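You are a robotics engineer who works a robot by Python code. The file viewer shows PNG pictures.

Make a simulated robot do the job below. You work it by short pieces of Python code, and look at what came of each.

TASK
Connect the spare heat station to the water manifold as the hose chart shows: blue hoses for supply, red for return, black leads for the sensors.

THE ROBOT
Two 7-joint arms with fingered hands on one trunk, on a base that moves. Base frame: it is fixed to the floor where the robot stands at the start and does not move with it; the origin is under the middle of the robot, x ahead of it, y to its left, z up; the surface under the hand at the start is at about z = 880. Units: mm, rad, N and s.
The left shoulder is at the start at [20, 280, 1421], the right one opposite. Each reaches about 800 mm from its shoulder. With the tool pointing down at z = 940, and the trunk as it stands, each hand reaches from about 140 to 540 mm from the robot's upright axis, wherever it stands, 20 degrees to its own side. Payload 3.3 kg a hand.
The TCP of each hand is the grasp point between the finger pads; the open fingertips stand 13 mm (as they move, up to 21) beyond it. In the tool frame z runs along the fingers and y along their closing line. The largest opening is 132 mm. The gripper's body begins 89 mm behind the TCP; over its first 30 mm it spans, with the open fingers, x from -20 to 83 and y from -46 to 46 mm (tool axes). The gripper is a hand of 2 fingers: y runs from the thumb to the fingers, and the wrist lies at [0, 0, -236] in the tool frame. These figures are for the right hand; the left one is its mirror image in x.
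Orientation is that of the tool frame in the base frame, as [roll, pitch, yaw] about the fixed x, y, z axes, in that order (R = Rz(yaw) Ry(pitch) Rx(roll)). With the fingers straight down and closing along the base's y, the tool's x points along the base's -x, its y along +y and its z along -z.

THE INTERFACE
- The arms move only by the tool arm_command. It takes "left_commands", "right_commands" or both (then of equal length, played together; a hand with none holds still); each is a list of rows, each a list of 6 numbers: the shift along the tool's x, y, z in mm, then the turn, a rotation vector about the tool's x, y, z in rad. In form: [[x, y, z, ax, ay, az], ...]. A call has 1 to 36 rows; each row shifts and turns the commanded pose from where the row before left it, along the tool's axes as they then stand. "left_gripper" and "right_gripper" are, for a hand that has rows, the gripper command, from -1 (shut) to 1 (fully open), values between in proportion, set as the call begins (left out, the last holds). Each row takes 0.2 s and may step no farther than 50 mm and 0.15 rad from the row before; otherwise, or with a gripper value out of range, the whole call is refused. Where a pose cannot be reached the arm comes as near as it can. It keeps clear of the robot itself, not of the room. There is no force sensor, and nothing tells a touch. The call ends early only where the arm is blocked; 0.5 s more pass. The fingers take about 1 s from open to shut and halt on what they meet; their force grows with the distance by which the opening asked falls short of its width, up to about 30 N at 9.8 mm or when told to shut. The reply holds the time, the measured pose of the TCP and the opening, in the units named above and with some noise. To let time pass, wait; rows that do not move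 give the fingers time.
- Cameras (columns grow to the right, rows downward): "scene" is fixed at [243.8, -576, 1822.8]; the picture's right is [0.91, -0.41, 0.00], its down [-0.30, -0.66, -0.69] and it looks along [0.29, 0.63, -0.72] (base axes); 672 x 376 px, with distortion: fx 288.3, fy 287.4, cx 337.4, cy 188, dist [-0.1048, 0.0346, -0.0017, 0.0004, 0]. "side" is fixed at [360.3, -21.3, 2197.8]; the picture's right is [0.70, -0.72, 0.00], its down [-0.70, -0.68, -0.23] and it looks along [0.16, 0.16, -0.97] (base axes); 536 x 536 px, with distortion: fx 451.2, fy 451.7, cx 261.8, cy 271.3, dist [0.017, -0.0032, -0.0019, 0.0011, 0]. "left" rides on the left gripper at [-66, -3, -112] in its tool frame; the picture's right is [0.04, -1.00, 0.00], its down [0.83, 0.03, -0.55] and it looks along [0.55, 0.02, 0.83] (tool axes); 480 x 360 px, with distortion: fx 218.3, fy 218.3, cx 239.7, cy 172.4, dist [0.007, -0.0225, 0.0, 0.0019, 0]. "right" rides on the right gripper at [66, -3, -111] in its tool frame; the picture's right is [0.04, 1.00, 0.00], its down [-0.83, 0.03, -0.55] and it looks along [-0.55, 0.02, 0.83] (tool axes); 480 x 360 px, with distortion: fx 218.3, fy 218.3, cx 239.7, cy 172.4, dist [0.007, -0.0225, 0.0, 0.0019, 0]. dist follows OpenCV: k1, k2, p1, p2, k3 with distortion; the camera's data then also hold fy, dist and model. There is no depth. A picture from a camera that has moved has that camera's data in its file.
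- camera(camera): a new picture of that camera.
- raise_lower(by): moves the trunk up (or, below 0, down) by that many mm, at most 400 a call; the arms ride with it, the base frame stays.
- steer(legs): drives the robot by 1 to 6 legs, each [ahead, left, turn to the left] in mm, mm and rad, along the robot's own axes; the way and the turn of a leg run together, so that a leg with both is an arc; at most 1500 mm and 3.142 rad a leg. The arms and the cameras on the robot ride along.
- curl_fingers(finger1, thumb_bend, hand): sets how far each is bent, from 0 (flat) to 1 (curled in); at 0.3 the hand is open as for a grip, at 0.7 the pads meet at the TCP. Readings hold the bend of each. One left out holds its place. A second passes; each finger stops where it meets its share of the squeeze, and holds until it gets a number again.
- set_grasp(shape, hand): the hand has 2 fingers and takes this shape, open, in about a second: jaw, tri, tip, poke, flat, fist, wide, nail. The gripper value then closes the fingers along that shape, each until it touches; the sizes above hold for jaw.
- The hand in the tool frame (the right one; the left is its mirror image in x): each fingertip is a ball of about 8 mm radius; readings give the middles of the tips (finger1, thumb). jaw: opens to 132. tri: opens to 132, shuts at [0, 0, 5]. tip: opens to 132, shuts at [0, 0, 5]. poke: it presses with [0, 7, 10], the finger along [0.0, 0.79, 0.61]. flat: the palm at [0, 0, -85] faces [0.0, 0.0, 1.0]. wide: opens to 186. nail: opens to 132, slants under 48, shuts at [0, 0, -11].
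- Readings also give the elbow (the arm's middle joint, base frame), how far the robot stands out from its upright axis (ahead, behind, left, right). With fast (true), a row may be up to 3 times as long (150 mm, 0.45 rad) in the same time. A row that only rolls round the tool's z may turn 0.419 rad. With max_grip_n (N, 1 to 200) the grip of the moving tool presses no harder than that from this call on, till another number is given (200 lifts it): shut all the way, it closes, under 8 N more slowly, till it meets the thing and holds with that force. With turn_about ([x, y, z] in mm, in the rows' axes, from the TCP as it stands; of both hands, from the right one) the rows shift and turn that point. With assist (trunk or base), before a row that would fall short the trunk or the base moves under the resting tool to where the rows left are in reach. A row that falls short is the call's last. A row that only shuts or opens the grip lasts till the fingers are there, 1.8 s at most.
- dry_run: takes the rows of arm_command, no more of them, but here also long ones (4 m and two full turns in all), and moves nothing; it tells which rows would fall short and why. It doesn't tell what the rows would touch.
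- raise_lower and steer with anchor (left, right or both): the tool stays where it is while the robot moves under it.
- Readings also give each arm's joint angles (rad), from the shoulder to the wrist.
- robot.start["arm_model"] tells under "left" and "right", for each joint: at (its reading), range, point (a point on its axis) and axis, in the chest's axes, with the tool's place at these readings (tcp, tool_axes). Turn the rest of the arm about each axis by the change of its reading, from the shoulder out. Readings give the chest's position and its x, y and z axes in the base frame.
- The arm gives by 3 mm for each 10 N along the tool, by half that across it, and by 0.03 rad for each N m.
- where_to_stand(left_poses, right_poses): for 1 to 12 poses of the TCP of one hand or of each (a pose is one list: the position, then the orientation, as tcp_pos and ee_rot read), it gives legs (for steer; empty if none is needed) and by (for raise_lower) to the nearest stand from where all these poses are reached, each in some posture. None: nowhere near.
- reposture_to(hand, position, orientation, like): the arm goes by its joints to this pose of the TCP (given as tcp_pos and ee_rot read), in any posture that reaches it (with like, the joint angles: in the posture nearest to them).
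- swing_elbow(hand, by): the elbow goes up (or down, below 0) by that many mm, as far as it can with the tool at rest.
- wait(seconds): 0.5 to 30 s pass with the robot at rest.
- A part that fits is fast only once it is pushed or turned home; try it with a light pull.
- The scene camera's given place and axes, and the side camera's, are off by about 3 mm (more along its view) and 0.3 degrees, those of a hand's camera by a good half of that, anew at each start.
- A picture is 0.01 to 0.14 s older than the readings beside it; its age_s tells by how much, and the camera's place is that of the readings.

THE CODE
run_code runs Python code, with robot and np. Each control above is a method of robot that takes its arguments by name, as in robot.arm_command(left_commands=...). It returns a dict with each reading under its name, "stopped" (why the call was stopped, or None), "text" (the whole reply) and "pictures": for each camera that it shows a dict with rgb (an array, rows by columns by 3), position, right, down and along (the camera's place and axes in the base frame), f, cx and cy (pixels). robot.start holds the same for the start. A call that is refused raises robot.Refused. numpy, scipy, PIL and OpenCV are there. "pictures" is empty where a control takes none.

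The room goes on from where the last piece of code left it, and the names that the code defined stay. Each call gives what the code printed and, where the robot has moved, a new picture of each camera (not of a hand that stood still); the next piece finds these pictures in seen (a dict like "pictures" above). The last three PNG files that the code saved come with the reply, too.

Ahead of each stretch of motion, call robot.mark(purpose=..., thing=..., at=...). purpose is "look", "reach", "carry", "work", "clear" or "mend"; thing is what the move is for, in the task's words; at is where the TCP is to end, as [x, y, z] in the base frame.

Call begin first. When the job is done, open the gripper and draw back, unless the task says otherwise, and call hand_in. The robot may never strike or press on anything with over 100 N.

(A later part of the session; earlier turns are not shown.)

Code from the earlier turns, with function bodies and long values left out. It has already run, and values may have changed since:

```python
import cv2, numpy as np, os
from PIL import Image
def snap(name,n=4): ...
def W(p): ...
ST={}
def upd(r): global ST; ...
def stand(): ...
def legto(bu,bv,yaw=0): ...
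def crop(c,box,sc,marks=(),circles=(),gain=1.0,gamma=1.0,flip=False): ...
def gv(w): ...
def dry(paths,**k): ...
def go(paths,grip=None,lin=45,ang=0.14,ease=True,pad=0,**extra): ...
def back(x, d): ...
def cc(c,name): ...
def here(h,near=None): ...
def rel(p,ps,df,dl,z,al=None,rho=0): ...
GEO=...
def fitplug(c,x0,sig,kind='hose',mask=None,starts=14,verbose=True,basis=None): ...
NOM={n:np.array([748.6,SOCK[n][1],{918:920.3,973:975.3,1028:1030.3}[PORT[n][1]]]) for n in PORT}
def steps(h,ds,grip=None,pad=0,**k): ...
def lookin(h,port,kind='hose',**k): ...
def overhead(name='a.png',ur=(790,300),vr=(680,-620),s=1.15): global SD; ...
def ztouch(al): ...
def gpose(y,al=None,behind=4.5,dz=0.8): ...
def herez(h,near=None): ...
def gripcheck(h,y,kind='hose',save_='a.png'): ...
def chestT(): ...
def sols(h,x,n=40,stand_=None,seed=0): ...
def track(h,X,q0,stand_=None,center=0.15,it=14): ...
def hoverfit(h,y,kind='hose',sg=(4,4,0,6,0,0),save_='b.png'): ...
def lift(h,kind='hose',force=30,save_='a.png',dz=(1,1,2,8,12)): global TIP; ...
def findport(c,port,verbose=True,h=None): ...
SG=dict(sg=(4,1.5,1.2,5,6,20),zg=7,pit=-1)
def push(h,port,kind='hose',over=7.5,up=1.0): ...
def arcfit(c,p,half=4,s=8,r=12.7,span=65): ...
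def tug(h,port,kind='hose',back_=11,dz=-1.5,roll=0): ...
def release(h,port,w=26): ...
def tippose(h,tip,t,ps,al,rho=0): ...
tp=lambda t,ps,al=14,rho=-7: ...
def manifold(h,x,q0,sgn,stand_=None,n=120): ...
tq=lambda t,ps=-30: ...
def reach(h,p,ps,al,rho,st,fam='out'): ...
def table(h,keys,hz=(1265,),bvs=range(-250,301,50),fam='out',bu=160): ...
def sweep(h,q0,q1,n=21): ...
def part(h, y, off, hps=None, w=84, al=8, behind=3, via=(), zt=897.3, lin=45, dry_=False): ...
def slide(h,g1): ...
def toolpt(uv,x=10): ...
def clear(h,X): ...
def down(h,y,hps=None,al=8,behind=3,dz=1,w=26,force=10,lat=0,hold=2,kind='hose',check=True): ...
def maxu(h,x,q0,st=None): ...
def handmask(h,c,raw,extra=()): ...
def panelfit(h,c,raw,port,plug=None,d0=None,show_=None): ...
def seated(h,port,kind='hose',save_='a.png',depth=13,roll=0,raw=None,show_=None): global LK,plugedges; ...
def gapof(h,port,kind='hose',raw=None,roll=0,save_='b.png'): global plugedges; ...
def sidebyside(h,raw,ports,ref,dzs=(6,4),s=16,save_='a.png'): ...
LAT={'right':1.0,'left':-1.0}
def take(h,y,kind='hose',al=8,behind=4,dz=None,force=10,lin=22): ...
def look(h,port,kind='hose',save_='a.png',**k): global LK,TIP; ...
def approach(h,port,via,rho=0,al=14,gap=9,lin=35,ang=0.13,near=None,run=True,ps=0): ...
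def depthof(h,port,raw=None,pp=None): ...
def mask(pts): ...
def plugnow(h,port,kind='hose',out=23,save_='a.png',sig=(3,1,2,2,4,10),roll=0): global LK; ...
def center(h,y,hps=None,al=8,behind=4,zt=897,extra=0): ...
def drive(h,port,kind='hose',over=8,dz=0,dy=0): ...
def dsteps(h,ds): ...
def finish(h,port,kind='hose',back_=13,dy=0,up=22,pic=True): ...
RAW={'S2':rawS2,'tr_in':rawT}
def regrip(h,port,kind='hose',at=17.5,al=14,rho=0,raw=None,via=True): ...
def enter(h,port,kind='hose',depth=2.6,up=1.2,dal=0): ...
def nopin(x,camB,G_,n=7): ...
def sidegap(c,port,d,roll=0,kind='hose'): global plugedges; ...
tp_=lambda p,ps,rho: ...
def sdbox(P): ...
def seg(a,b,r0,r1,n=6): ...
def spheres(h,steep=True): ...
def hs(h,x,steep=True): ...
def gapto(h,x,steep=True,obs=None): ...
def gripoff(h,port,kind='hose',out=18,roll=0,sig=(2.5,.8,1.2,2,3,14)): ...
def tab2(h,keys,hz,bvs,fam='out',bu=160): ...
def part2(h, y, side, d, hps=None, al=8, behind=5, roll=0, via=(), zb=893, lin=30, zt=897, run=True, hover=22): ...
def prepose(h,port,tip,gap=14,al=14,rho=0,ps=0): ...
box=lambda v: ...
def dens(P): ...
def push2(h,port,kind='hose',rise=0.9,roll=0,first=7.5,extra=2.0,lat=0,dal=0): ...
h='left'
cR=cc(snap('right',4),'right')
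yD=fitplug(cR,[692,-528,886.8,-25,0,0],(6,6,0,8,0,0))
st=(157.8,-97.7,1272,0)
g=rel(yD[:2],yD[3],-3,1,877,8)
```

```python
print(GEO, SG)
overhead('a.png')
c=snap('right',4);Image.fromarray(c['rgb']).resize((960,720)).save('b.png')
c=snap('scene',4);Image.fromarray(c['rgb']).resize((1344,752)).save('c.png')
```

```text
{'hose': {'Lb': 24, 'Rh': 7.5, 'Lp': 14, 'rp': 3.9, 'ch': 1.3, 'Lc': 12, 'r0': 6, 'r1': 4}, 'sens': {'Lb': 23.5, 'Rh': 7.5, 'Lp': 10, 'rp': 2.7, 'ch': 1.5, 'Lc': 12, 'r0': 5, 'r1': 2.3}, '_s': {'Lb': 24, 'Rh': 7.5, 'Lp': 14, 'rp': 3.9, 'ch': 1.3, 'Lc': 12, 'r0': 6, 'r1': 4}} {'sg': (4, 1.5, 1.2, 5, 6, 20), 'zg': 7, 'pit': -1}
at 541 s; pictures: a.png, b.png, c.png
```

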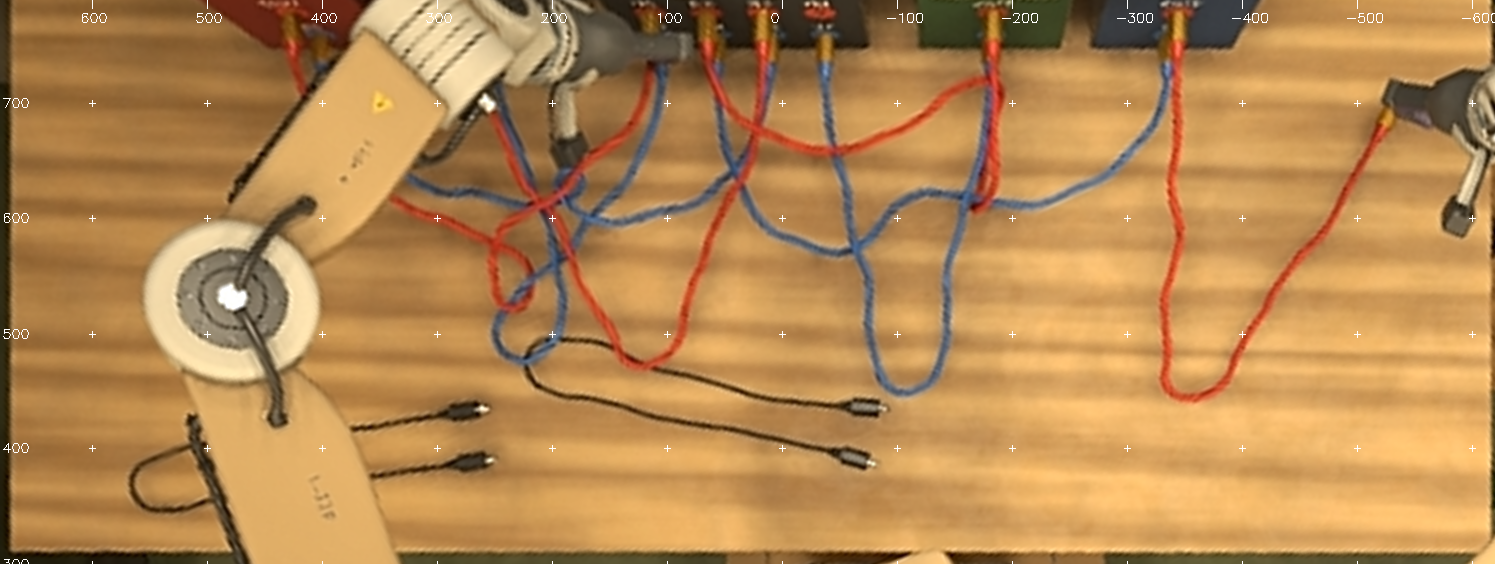

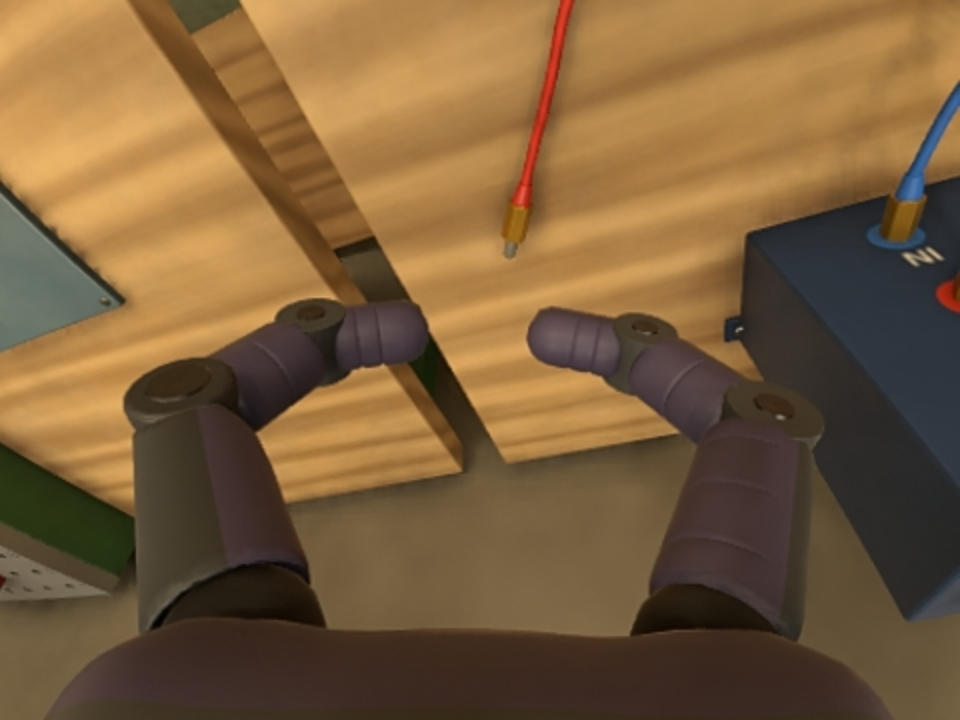

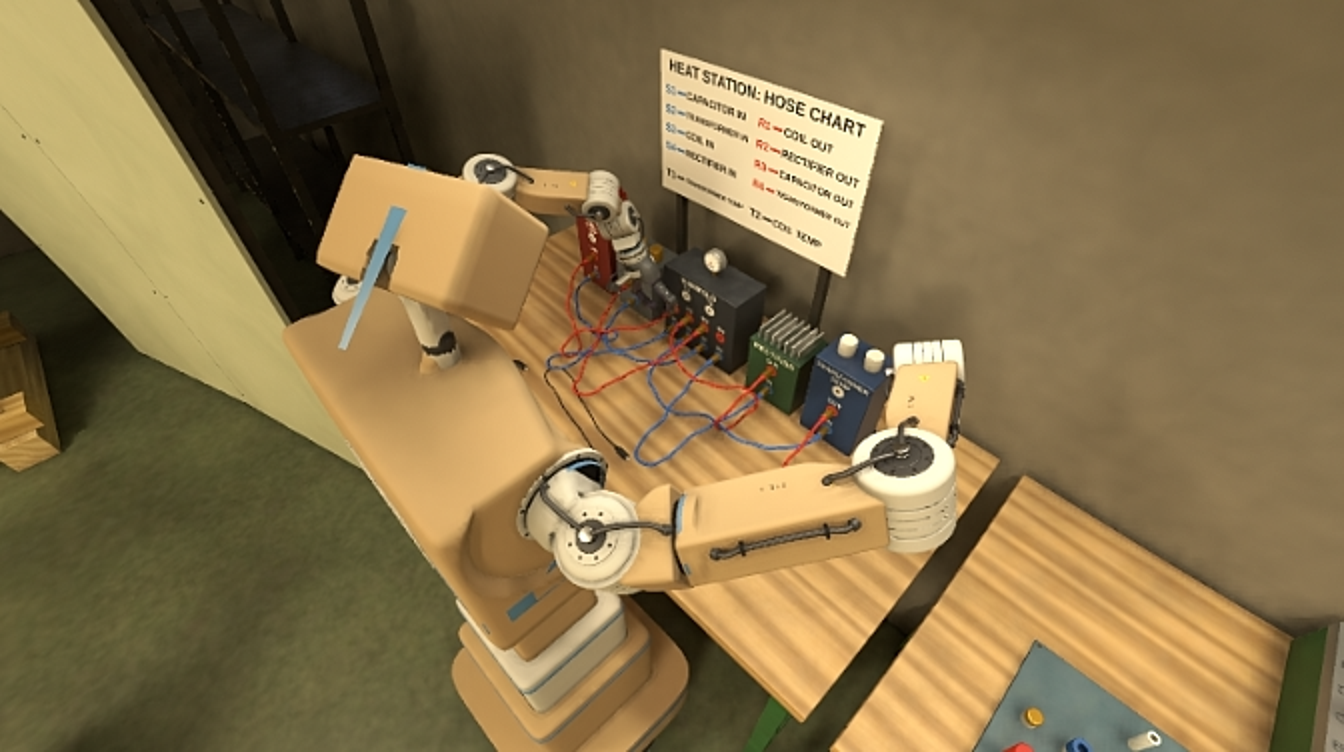

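```python
print(NOM['R4'],NOM['coil_t'],NOM['T1'],NOM['T2'],NOM['tr_t'],stand())
k=lambda n,al=12,rho=0,Lb=11:(NOM[n]+[-Lb+1,0,-6],0,al,rho)
tab2('right',{'R4':k('R4',13,17),'T2':k('T2'),'T1':k('T1'),'tr_t':k('tr_t')},(1272,1330),(-100,-50,0,100,150,200,260))
tab2('left',{'coil_t':k('coil_t'),'T2':k('T2'),'T1':k('T1'),'K2a':(np.array([433,275,891]),-85,8,0),'K2b':(np.array([389,272,891]),-85,8,0),'K1a':(np.array([436,-70,891]),-91,8,0),'K1b':(np.array([391,-63,891]),-103,8,0)},(1272,1330),(-280,-200,-100,0,100,150,200,260))
```

```text
[748.6 -41.4 975.3] [ 748.6  386.8 1030.3] [ 748.6    62.66 1030.3 ] [ 748.6    -7.26 1030.3 ] [ 748.6  -331.15 1030.3 ] [157.79 -97.25   0.24]
right out chest 1272        -100        -50          0        100        150        200        260
R4                           -          -  0.19/0.49  0.36/0.70  0.36/0.77  0.35/0.76  0.35/0.66
T2                           -          -          -          -  0.20/0.57  0.24/0.61  0.20/0.67
T1                           -          -          -          -          -  0.09/0.56  0.26/0.60
tr_t                 0.21/0.64  0.20/0.67  0.20/0.63  0.08/0.47          -          -          -
right out chest 1330        -100        -50          0        100        150        200        260
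R4                           -          -  0.14/0.40  0.45/0.55  0.42/0.61  0.42/0.61  0.47/0.52
T2                           -          -          -          -  0.23/0.50  0.27/0.54  0.23/0.61
T1                           -          -          -          -          -  0.10/0.49  0.29/0.53
tr_t                 0.24/0.57  0.23/0.61  0.24/0.57  0.16/0.43          -          -          -
left out chest 1272        -280       -200       -100          0        100        150        200        260
coil_t                       -          -          -  0.28/0.53  0.20/0.67  0.21/0.65  0.27/0.60  0.06/0.55
T2                   0.20/0.67  0.26/0.60          -          -          -          -          -          -
T1                   0.21/0.60  0.20/0.67  0.25/0.58          -          -          -          -          -
K2a                  0.22/1.49  0.24/1.83  0.25/2.11  0.27/2.24  0.30/2.21  0.33/2.14  0.35/2.03  0.34/1.84
K2b                  0.29/1.68  0.31/2.00  0.23/2.28  0.09/2.42  0.14/2.38  0.22/2.29  0.34/2.17  0.30/1.98
K1a                  0.30/2.22  0.33/2.12  0.35/1.87  0.10/1.46          -          -          -          -
K1b                  0.14/2.37  0.24/2.28  0.35/2.02  0.09/1.63          -          -          -          -
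left out chest 1330        -280       -200       -100          0        100        150        200        260
coil_t                       -          -          -  0.34/0.48  0.24/0.61  0.24/0.58  0.31/0.52  0.06/0.49
T2                   0.24/0.61  0.30/0.53          -          -          -          -          -          -
T1                   0.26/0.55  0.24/0.61  0.27/0.51          -          -          -          -          -
K2a                  0.41/1.38  0.43/1.71  0.39/1.97  0.34/2.08  0.33/2.05  0.33/1.98  0.33/1.87  0.32/1.69
K2b                  0.50/1.57  0.51/1.87  0.39/2.12  0.27/2.24  0.31/2.20  0.32/2.12  0.32/2.01  0.30/1.82
K1a                  0.33/2.05  0.34/1.96  0.33/1.72  0.10/1.28          -          -          -          -
K1b                  0.31/2.20  0.32/2.11  0.32/1.87  0.11/1.46          -          -          -          -
at 541 s; pictures: none, as the robot has not moved
```

```python
h='right';THING='red hose R4 - TRANSFORMER OUT'
print(herez('left',0),herez('right',-22),yD)
g=rel(yD[:2],yD[3],12*np.sin(np.radians(8))-5,LAT[h],ztouch(8),8);hv=back(g,45)
xl=herez('left',0)
pl=[xl,np.array([660,95,1025,-8,10,-8.]),np.array([540,50,1035,-50,8,0.]),np.array([440,10,1010,-85,8,0.])]
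r=dry({'right':[herez(h,-22),hv],'left':pl})
print(r['text'][:400])
```

```text
[709.86  98.7  990.22   0.    11.69 -17.13] [ 637.69 -532.19 1034.1   -21.94   10.09    0.16] [ 687.91 -527.01  886.8   -28.33    0.      0.  ]
13 rows: every row is in reach
left fingertips at the last pose, as now bent (base frame): [[387.0, 152.0, 1022.0], [426.0, 170.0, 1022.0]]
right fingertips at the last pose, as now bent (base frame): [[820.0, -237.0, 933.0], [813.0, -279.0, 934.0]]
every row is in reach
left fingertips at the last pose, as now bent (base frame): [[387.0, 152.0, 1022.0], [426.0, 170.0, 1022.0]]
right fingertips at the last pose, as now bent (base frame): [[820.0, -237.0, 933.0], [813.0, -279.0, 934.0]]
at 541 s; pictures: scene, side
```

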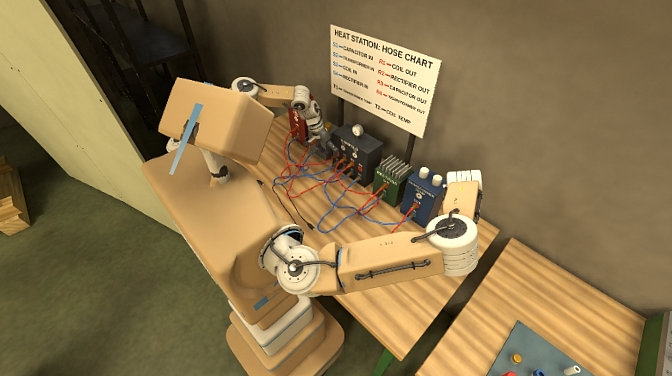

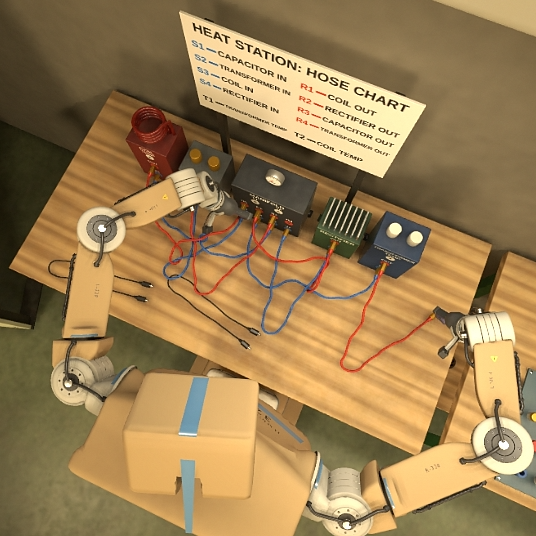

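```python
robot.mark(purpose='reach',thing=THING,at=W(g[:3]).tolist())
go({'right':[herez(h,-22),hv],'left':pl},lin=35)
y=hoverfit(h,yD,'hose');print(y-yD)
```

```text
right 13 rows -> [ 681.04 -523.32  921.8   -28.09    8.19    0.03] err [ 1.09 -1.74  0.22  0.24  0.19  0.03] w 26.4 q [ 1.68  0.56 -2.15  0.94 -1.09  0.25  0.95]
left 13 rows -> [ 436.4     9.08 1010.9   -85.      7.91   -0.32] err [-3.6  -0.92  0.9  -0.   -0.09 -0.32] w 27.3 q [ 2.06  0.29 -1.95  2.27 -0.98  0.15  0.48]
fit [ 689.64 -528.89  886.8   -28.04    0.      0.  ] score -0.641 next [-0.01  0.02  0.   -0.06  0.    0.  ] -0.641
[ 1.73 -1.88  0.    0.29  0.    0.  ]
at 545 s; pictures: scene, right, left, side, b.png
```

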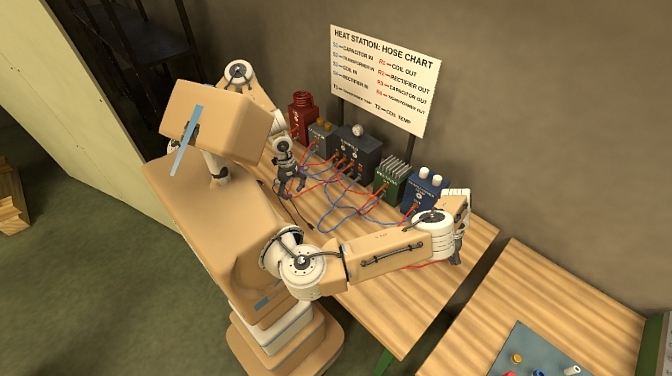

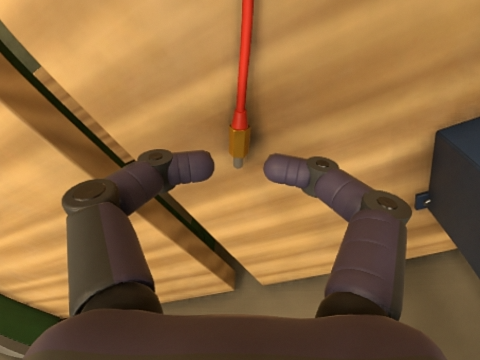

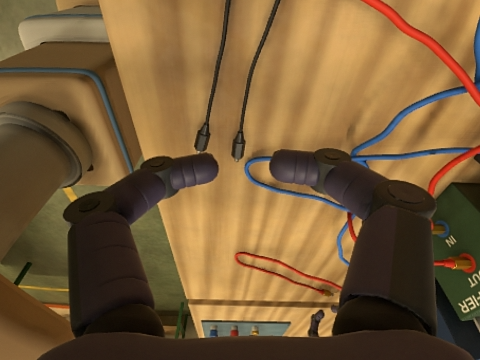

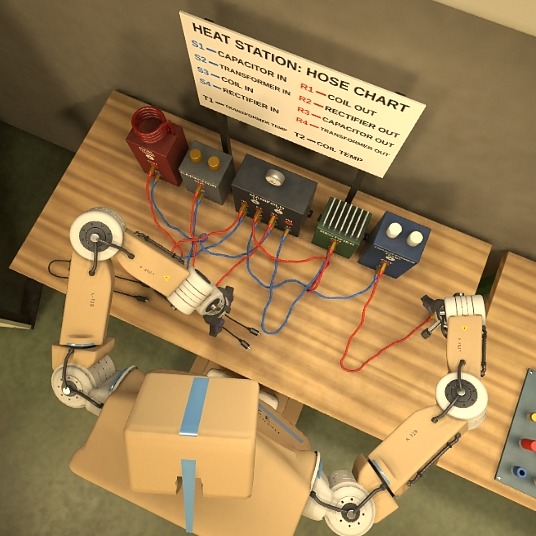

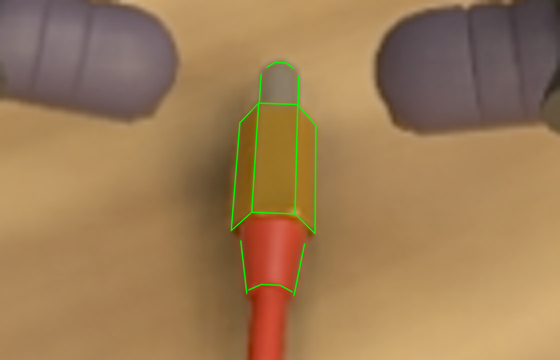

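```python
take(h,y,'hose',behind=5,dz=0)
robot.mark(purpose='carry',thing=THING,at=W(NOM['R4']-[20,0,0]).tolist())
lift(h,'hose')
```

```text
right 4 rows -> [ 687.66 -525.    877.8   -28.      7.85   -0.09] err [ 0.49  1.45  0.78  0.05 -0.15 -0.09] w 27.3 q [ 1.55  0.46 -2.19  0.72 -1.    0.33  0.9 ]
shut w 16.1 [[-0.3, 14.0, -11.4], [0.0, -16.8, -11.5]] t 546.7
steps [ 688.19 -526.79  900.8   -28.09    7.74   -0.22] moved [ 0.68 -1.85 23.01 -0.   -0.06 -0.07] asked [ 0.  0. 24.  0.  0.  0.] w 7.5 t 548.3
fit [ 691.05 -529.66  908.2   -29.      4.92   -1.65] score -0.690 next [-0.61  0.27  0.64  0.08 -0.52 -0.04] -0.690
 in hand (fwd,left,up) [ 4.84 -1.21  6.81] yaw/pitch/roll [-0.93 -2.83 -1.56] tip [30.8  -1.63  5.53]
[[0.0, 11.1, -12.0], [0.4, -12.7, -12.5]]
at 548 s; pictures: scene, right, side, a.png
```

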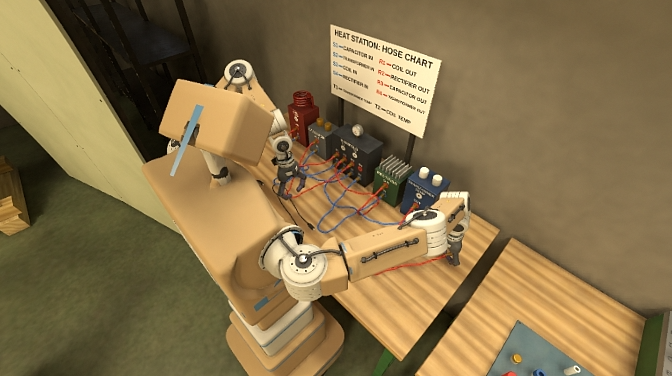

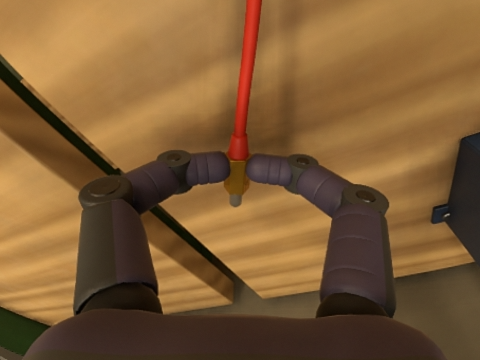

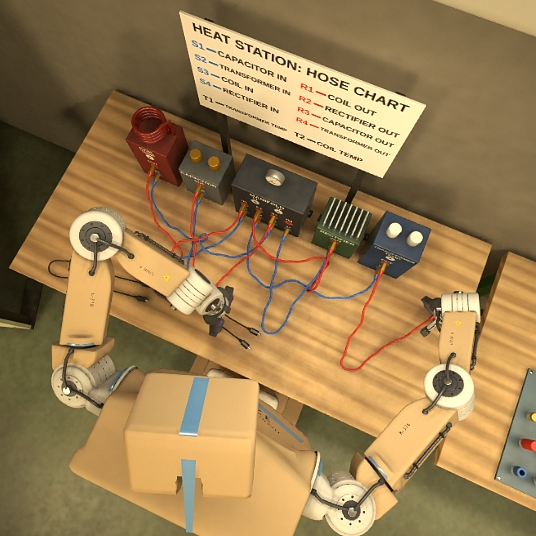

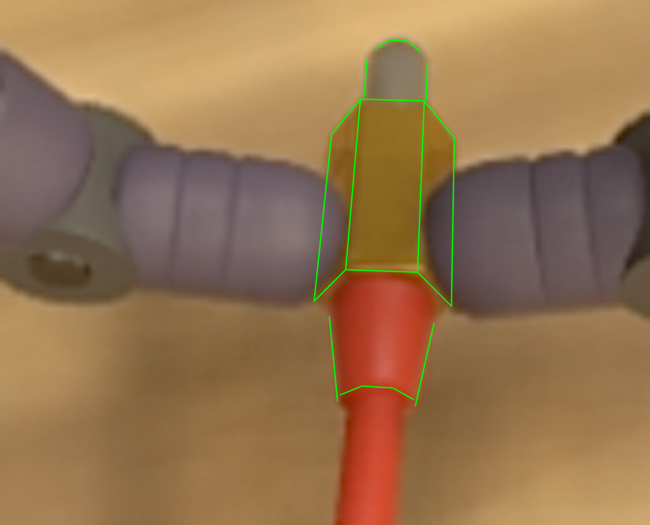

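```python
x0=herez(h,-28)
path=[x0,np.array([665,-500,985,-20,9,0.]),np.array([635,-400,1048,0,11,5.])]
r=dry({h:path})
if 'every row' in r['text']:
    go({h:path},lin=35)
    upd(robot.steer(legs=[legto(160,185)]))
print(stand(),here(h),ST[h+'_grip_width'])
overhead('a.png')
```

```text
6 rows: every row is in reach
right fingertips at the last pose, as now bent (base frame): [[727.0, -149.0, 1061.0], [735.0, -171.0, 1059.0]]
right 8 rows -> [ 633.91 -397.78 1049.4     0.     10.87    5.15] err [-1.09  2.22  1.4   0.   -0.13  0.15] w 7.4 q [ 2.02  0.68 -1.99  1.61 -1.23  0.23  0.95]
[158.3  193.38  -0.33] [ 636.41 -108.73 1050.25   -0.24   10.84    5.18] 7.4
at 552 s; pictures: scene, right, left, side, a.png
```

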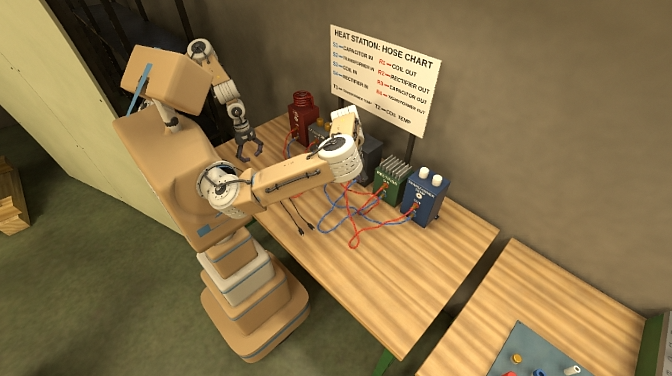

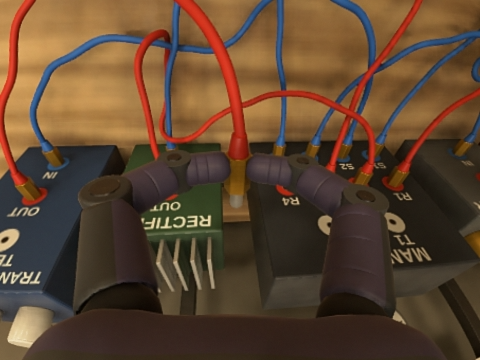

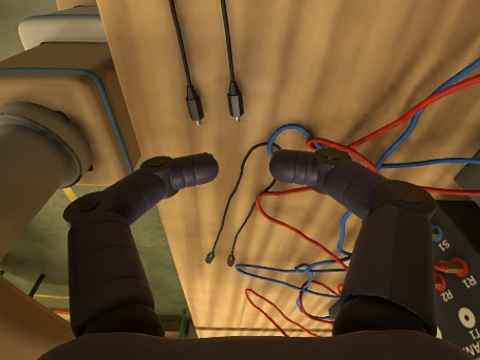

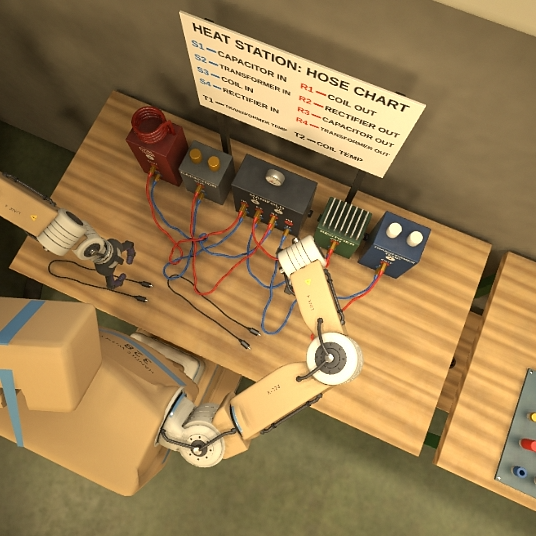

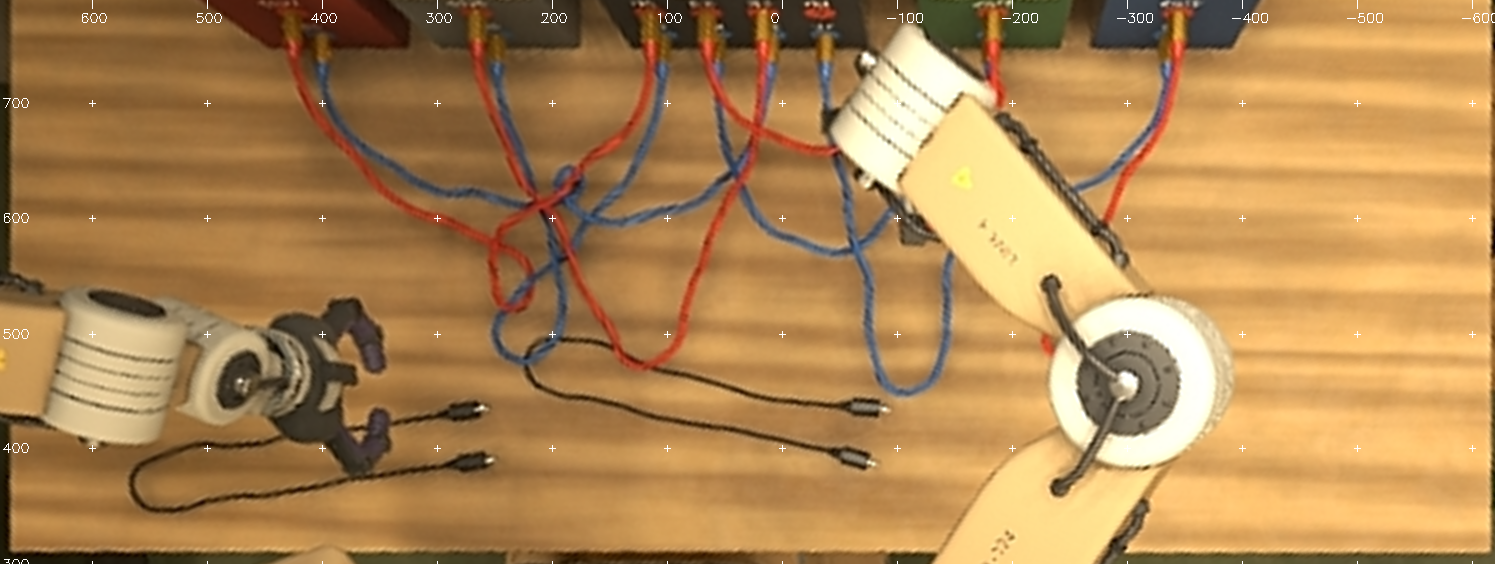

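```python
ok=approach(h,'R4',[np.array([660,-62,1008,0,12,13.])],near=0,al=13,rho=17,gap=5)
if ok: d=look(h,'R4','hose')
```

```text
6 rows; clearance 27; every row is in reach
right 6 rows -> [715.63 -31.02 959.8    0.1   12.88  16.81] err [ 1.08  4.66 -1.7   0.1  -0.12 -0.19] w 7.5 q [ 1.69  0.46 -1.97  1.14 -0.92  0.29  0.82]
fit [716.8  -35.48 967.    -2.6    9.55  16.72] score -0.718 next [ 0.09  0.02 -0.11 -0.02  0.06 -0.35] -0.718
 in hand (fwd,left,up) [ 4.49 -1.07  7.74] yaw/pitch/roll [ 0.17 -2.9  -0.25] tip [30.45 -0.99  6.43]
panel shift [ 0.73  0.23 -1.93] pts 137 rings 6
tip->port [ 6.92 -4.53  2.05] plug yaw/pitch [-2.6   9.55]
at 554 s; pictures: scene, right, side, a.png
```

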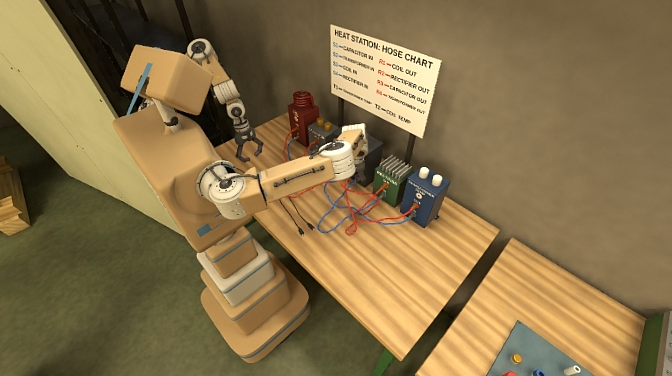

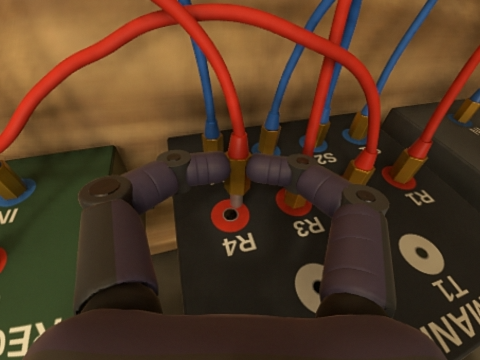

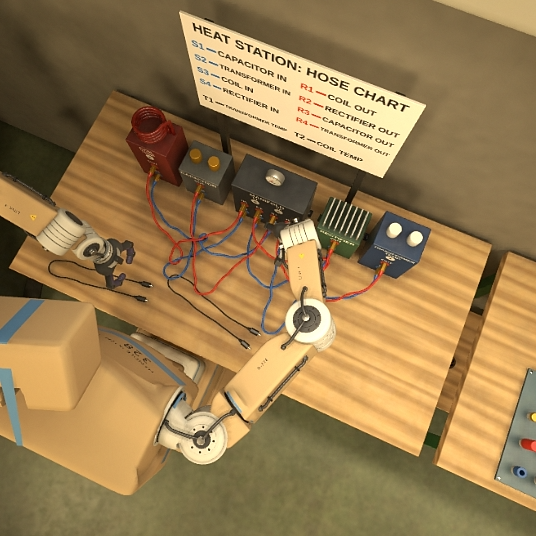

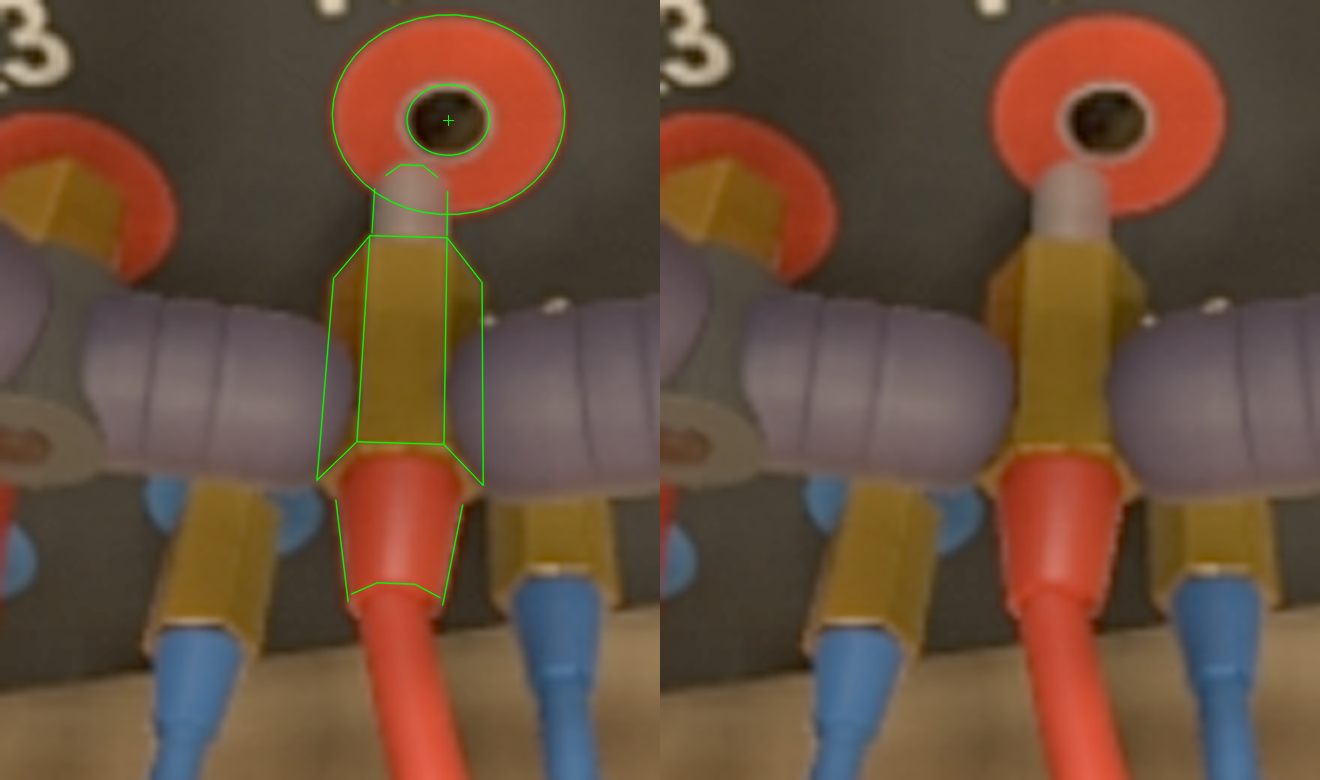

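```python
print(here(h),ST['chest position'])
if dsteps(h,[(7,-4.5,2),(10,-1,5),(13,0,1)]):
    y=enter(h,'R4','hose',depth=3.8,up=2.6,dal=-2)
```

```text
[714.14 -32.   959.13   0.13  12.83  16.77] [92.1, 237.1, 1273.7]
every row is in reach
steps [724.12 -38.24 967.7   -0.07  10.67  17.01] moved [ 9.99 -6.24  8.57 -0.19 -2.16  0.24] asked [10.48 -6.44  8.86  0.   -2.    0.  ] w 7.3 t 555.6
panel shift [ 1.26  1.38 -1.55] pts 146 rings 6
fit [727.5  -41.06 973.23   1.39   1.07  14.35] score -0.674 next [ 0.01  0.    0.   -0.02  0.04  0.  ] -0.674
tip-port [ 3.62 -0.41 -0.03] TCP-port [-25.74   1.79  -6.05] w 7.3
at 556 s; pictures: scene, right, side, a.png
```

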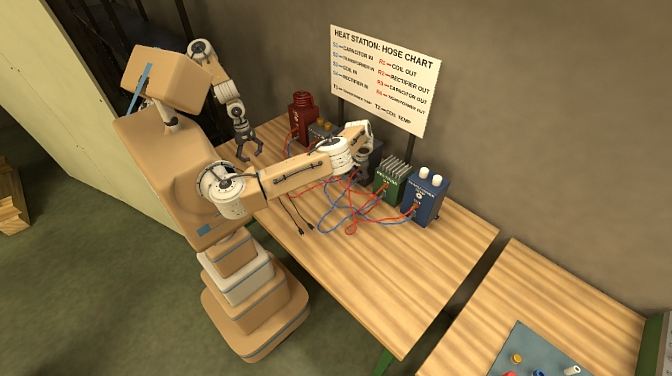

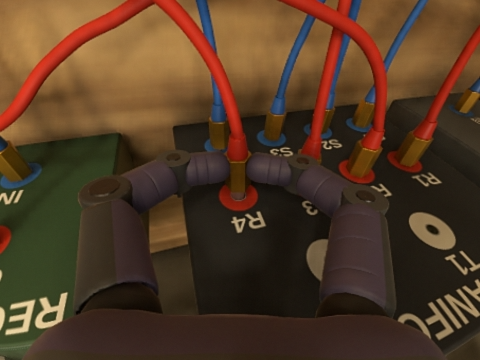

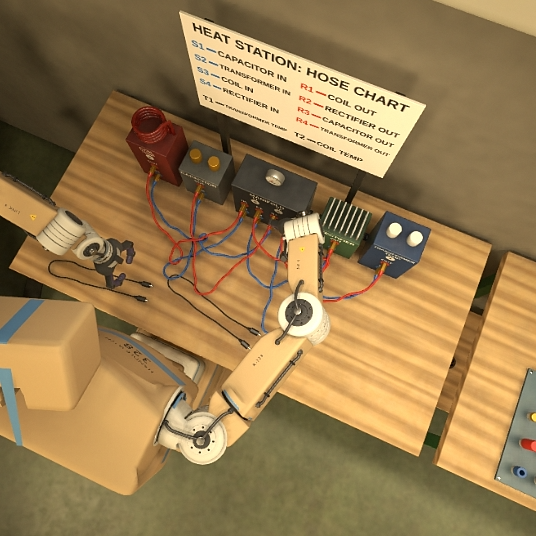

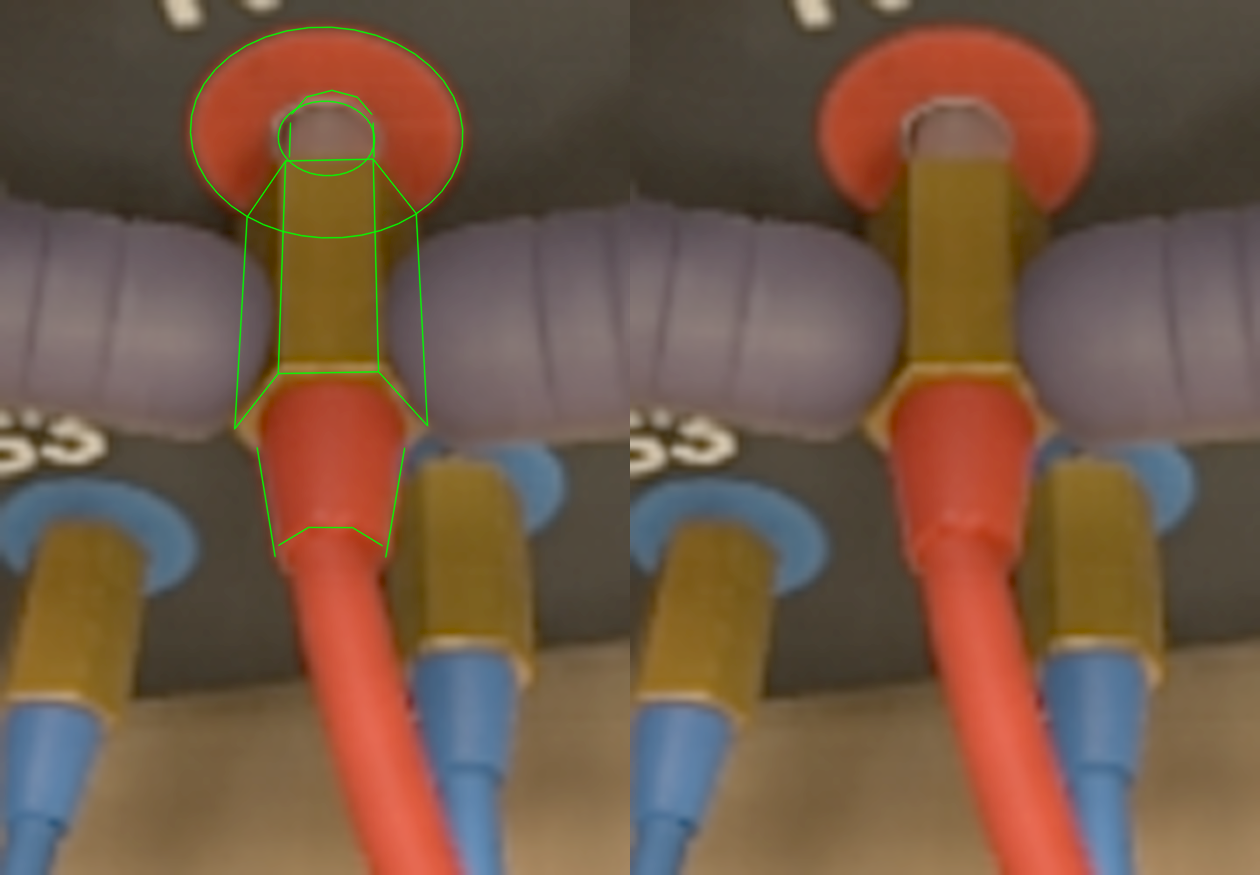

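```python
ok=push2(h,'R4','hose',rise=0.8,first=7.5,roll=15)
```

```text
steps [728.45 -38.5  968.53   0.14  10.42  16.64] moved [ 4.32 -0.26  0.84  0.2  -0.25 -0.37] asked [7.5 0.  0.8 0.  0.  0. ] w 6.9 t 556.5
panel shift [ 1.33  1.8  -1.61] pts 159 rings 6
fit [732.33 -40.14 972.75   3.78  -0.18  15.41] score -0.588 next [ 0.14  0.04 -0.14 -0.1   0.14 -0.13] -0.588
tip-port [ 8.34  1.17 -1.03] TCP-port [-21.48   1.09  -5.16] w 6.9
axis passes the hand at (fwd,left,up) [ 0.   -0.66  4.69] -4.7 from the body centre
hand advanced 4.3, plug 4.7, chest [90.9, 236.3, 1273.6]
steps [734.07 -38.25 968.24   0.08  10.43  16.79] moved [ 5.63  0.25 -0.3  -0.06  0.01  0.16] asked [7.66 0.   0.   0.   0.   0.  ] w 6.9 t 557.5
panel shift [ 0.77  1.61 -1.83] pts 165 rings 6
fit [737.93 -40.1  972.42   0.81   0.88  13.15] score -0.573 next [-0.09 -0.05  0.03  0.3  -0.04  3.89] -0.570
tip-port [14.56  0.05 -0.64] TCP-port [-15.29   1.54  -5.23] w 6.9
axis passes the hand at (fwd,left,up) [ 0.   -0.65  4.57] -4.7 from the body centre
R4 cone starts 24.2 mm from the panel [24.5 24.2 23.9]
[89.2, 237.3, 1273.5] [1.691, 0.307, -2.063, 0.808, -0.949, 0.524, 0.709]
at 557 s; pictures: scene, right, side, a.png
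```

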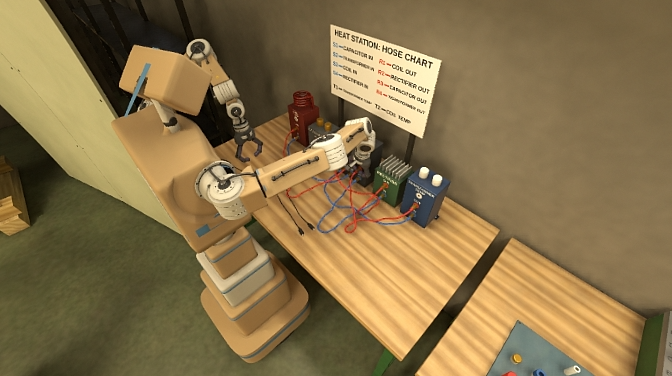

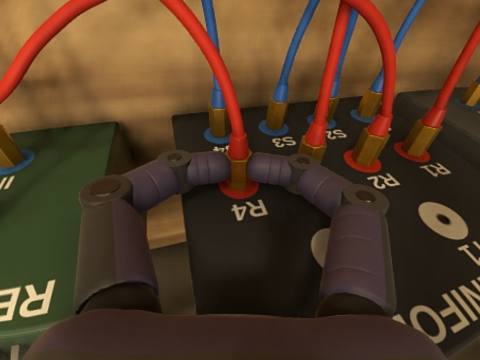

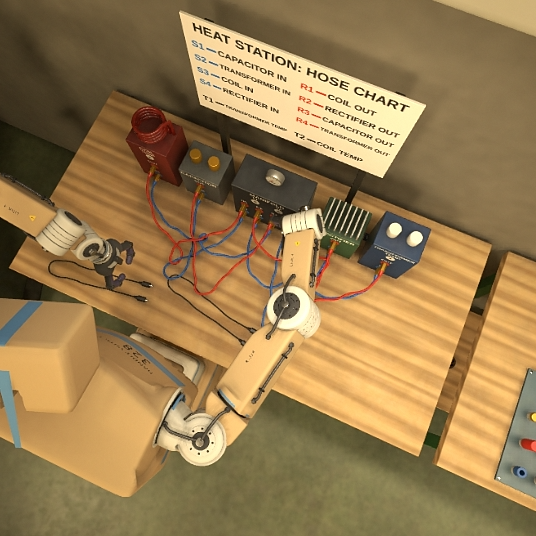

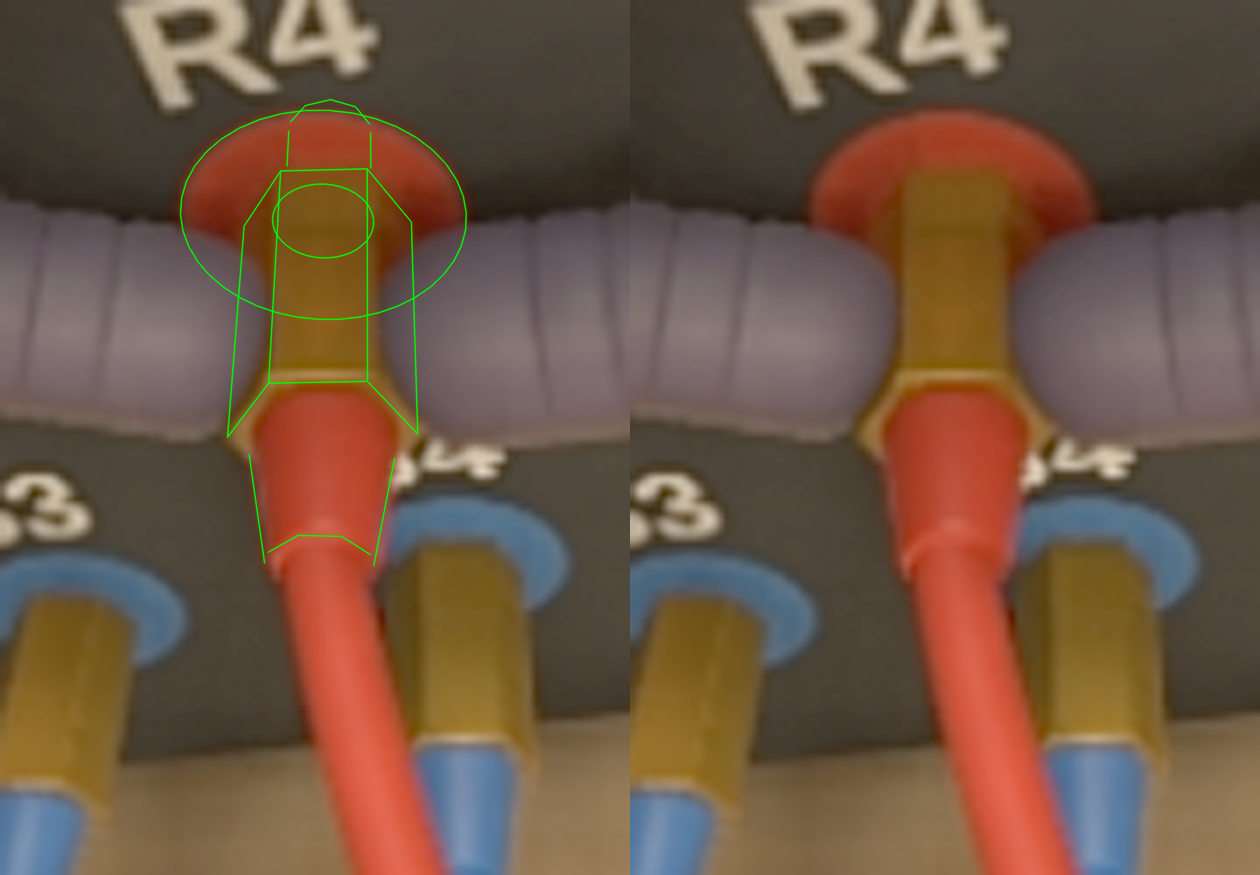

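```python
finish(h,'R4','hose',back_=10.5,dy=-5,up=22)
```

```text
steps [733.2  -39.26 969.7    0.2   11.06  16.72] moved [-0.88 -1.01  1.46  0.12  0.63 -0.08] asked [-10.5   0.   -1.    0.    0.    0. ] w 7.7 t 558.5
steps [705.42 -43.77 990.24   0.04  11.01  16.73] moved [-27.77  -4.51  20.54  -0.16  -0.05   0.01] asked [-24.  -5.  22.   0.   0.   0.] w 25.3 t 561.1
panel shift [ 0.57  1.65 -1.66] pts 132 rings 6
R4 cone starts 24.0 mm from the panel [24.2 24.1 23.8]
panel shift [ 0.57  1.65 -1.66] pts 132 rings 6
at 561 s; pictures: scene, right, side, a.png
```

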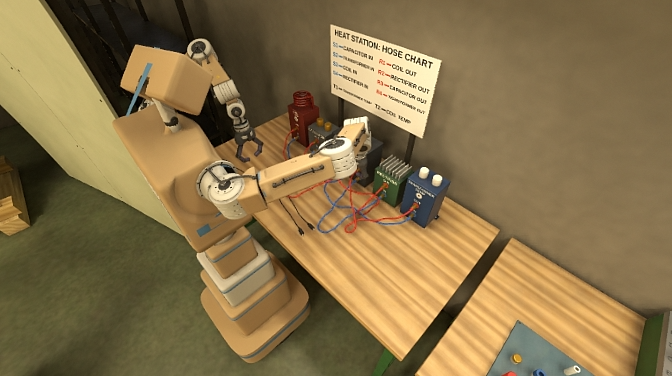

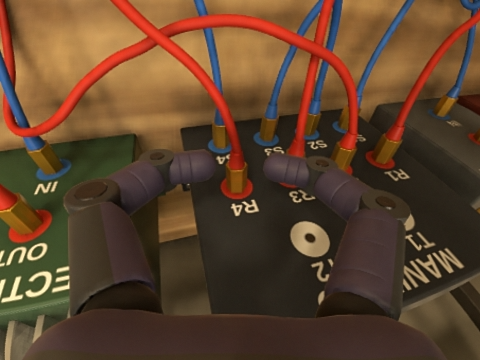

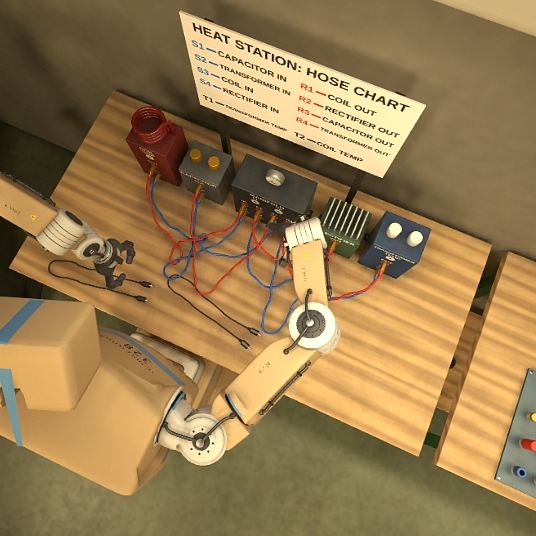

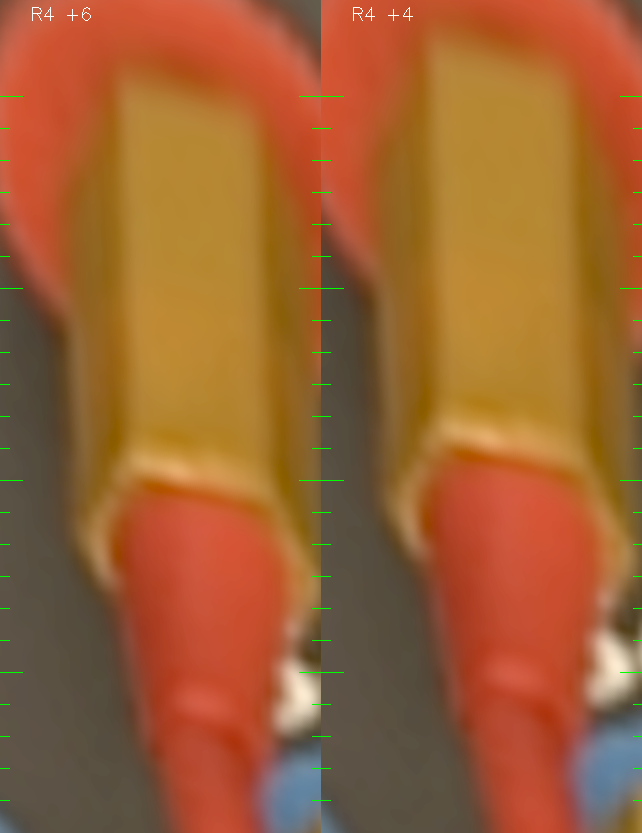

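```python
raw=snap('right',10);c=cc(raw,'right')
Image.fromarray(np.hstack([crop(c,(0,125,90,255),6,gamma=0.7,flip=True),crop(c,(330,110,420,240),6,gamma=0.7,flip=True)])).save('a.png')
h='left';THING='black lead T2 - COIL TEMP'
yKa=hoverfit(h,np.array([433,275,886.8,-85,0,0.]),'sens',sg=(6,6,0,8,0,0),save_='b.png')
yKb=hoverfit(h,np.array([389,272,886.8,-85,0,0.]),'sens',sg=(6,6,0,8,0,0),save_='c.png')
print(herez(h,-85))
```

```text
fit [435.38 276.38 886.8  -81.88   0.     0.  ] score -0.776 next [ 0.01  0.01  0.   -0.04  0.    0.  ] -0.776
fit [391.21 269.93 886.8  -81.01   0.     0.  ] score -0.784 next [-0.01 -0.01  0.   -0.03  0.    0.  ] -0.784
[ 440.49  301.7  1010.95  -84.95    8.     -0.29]
at 561 s; pictures: a.png, b.png, c.png
```

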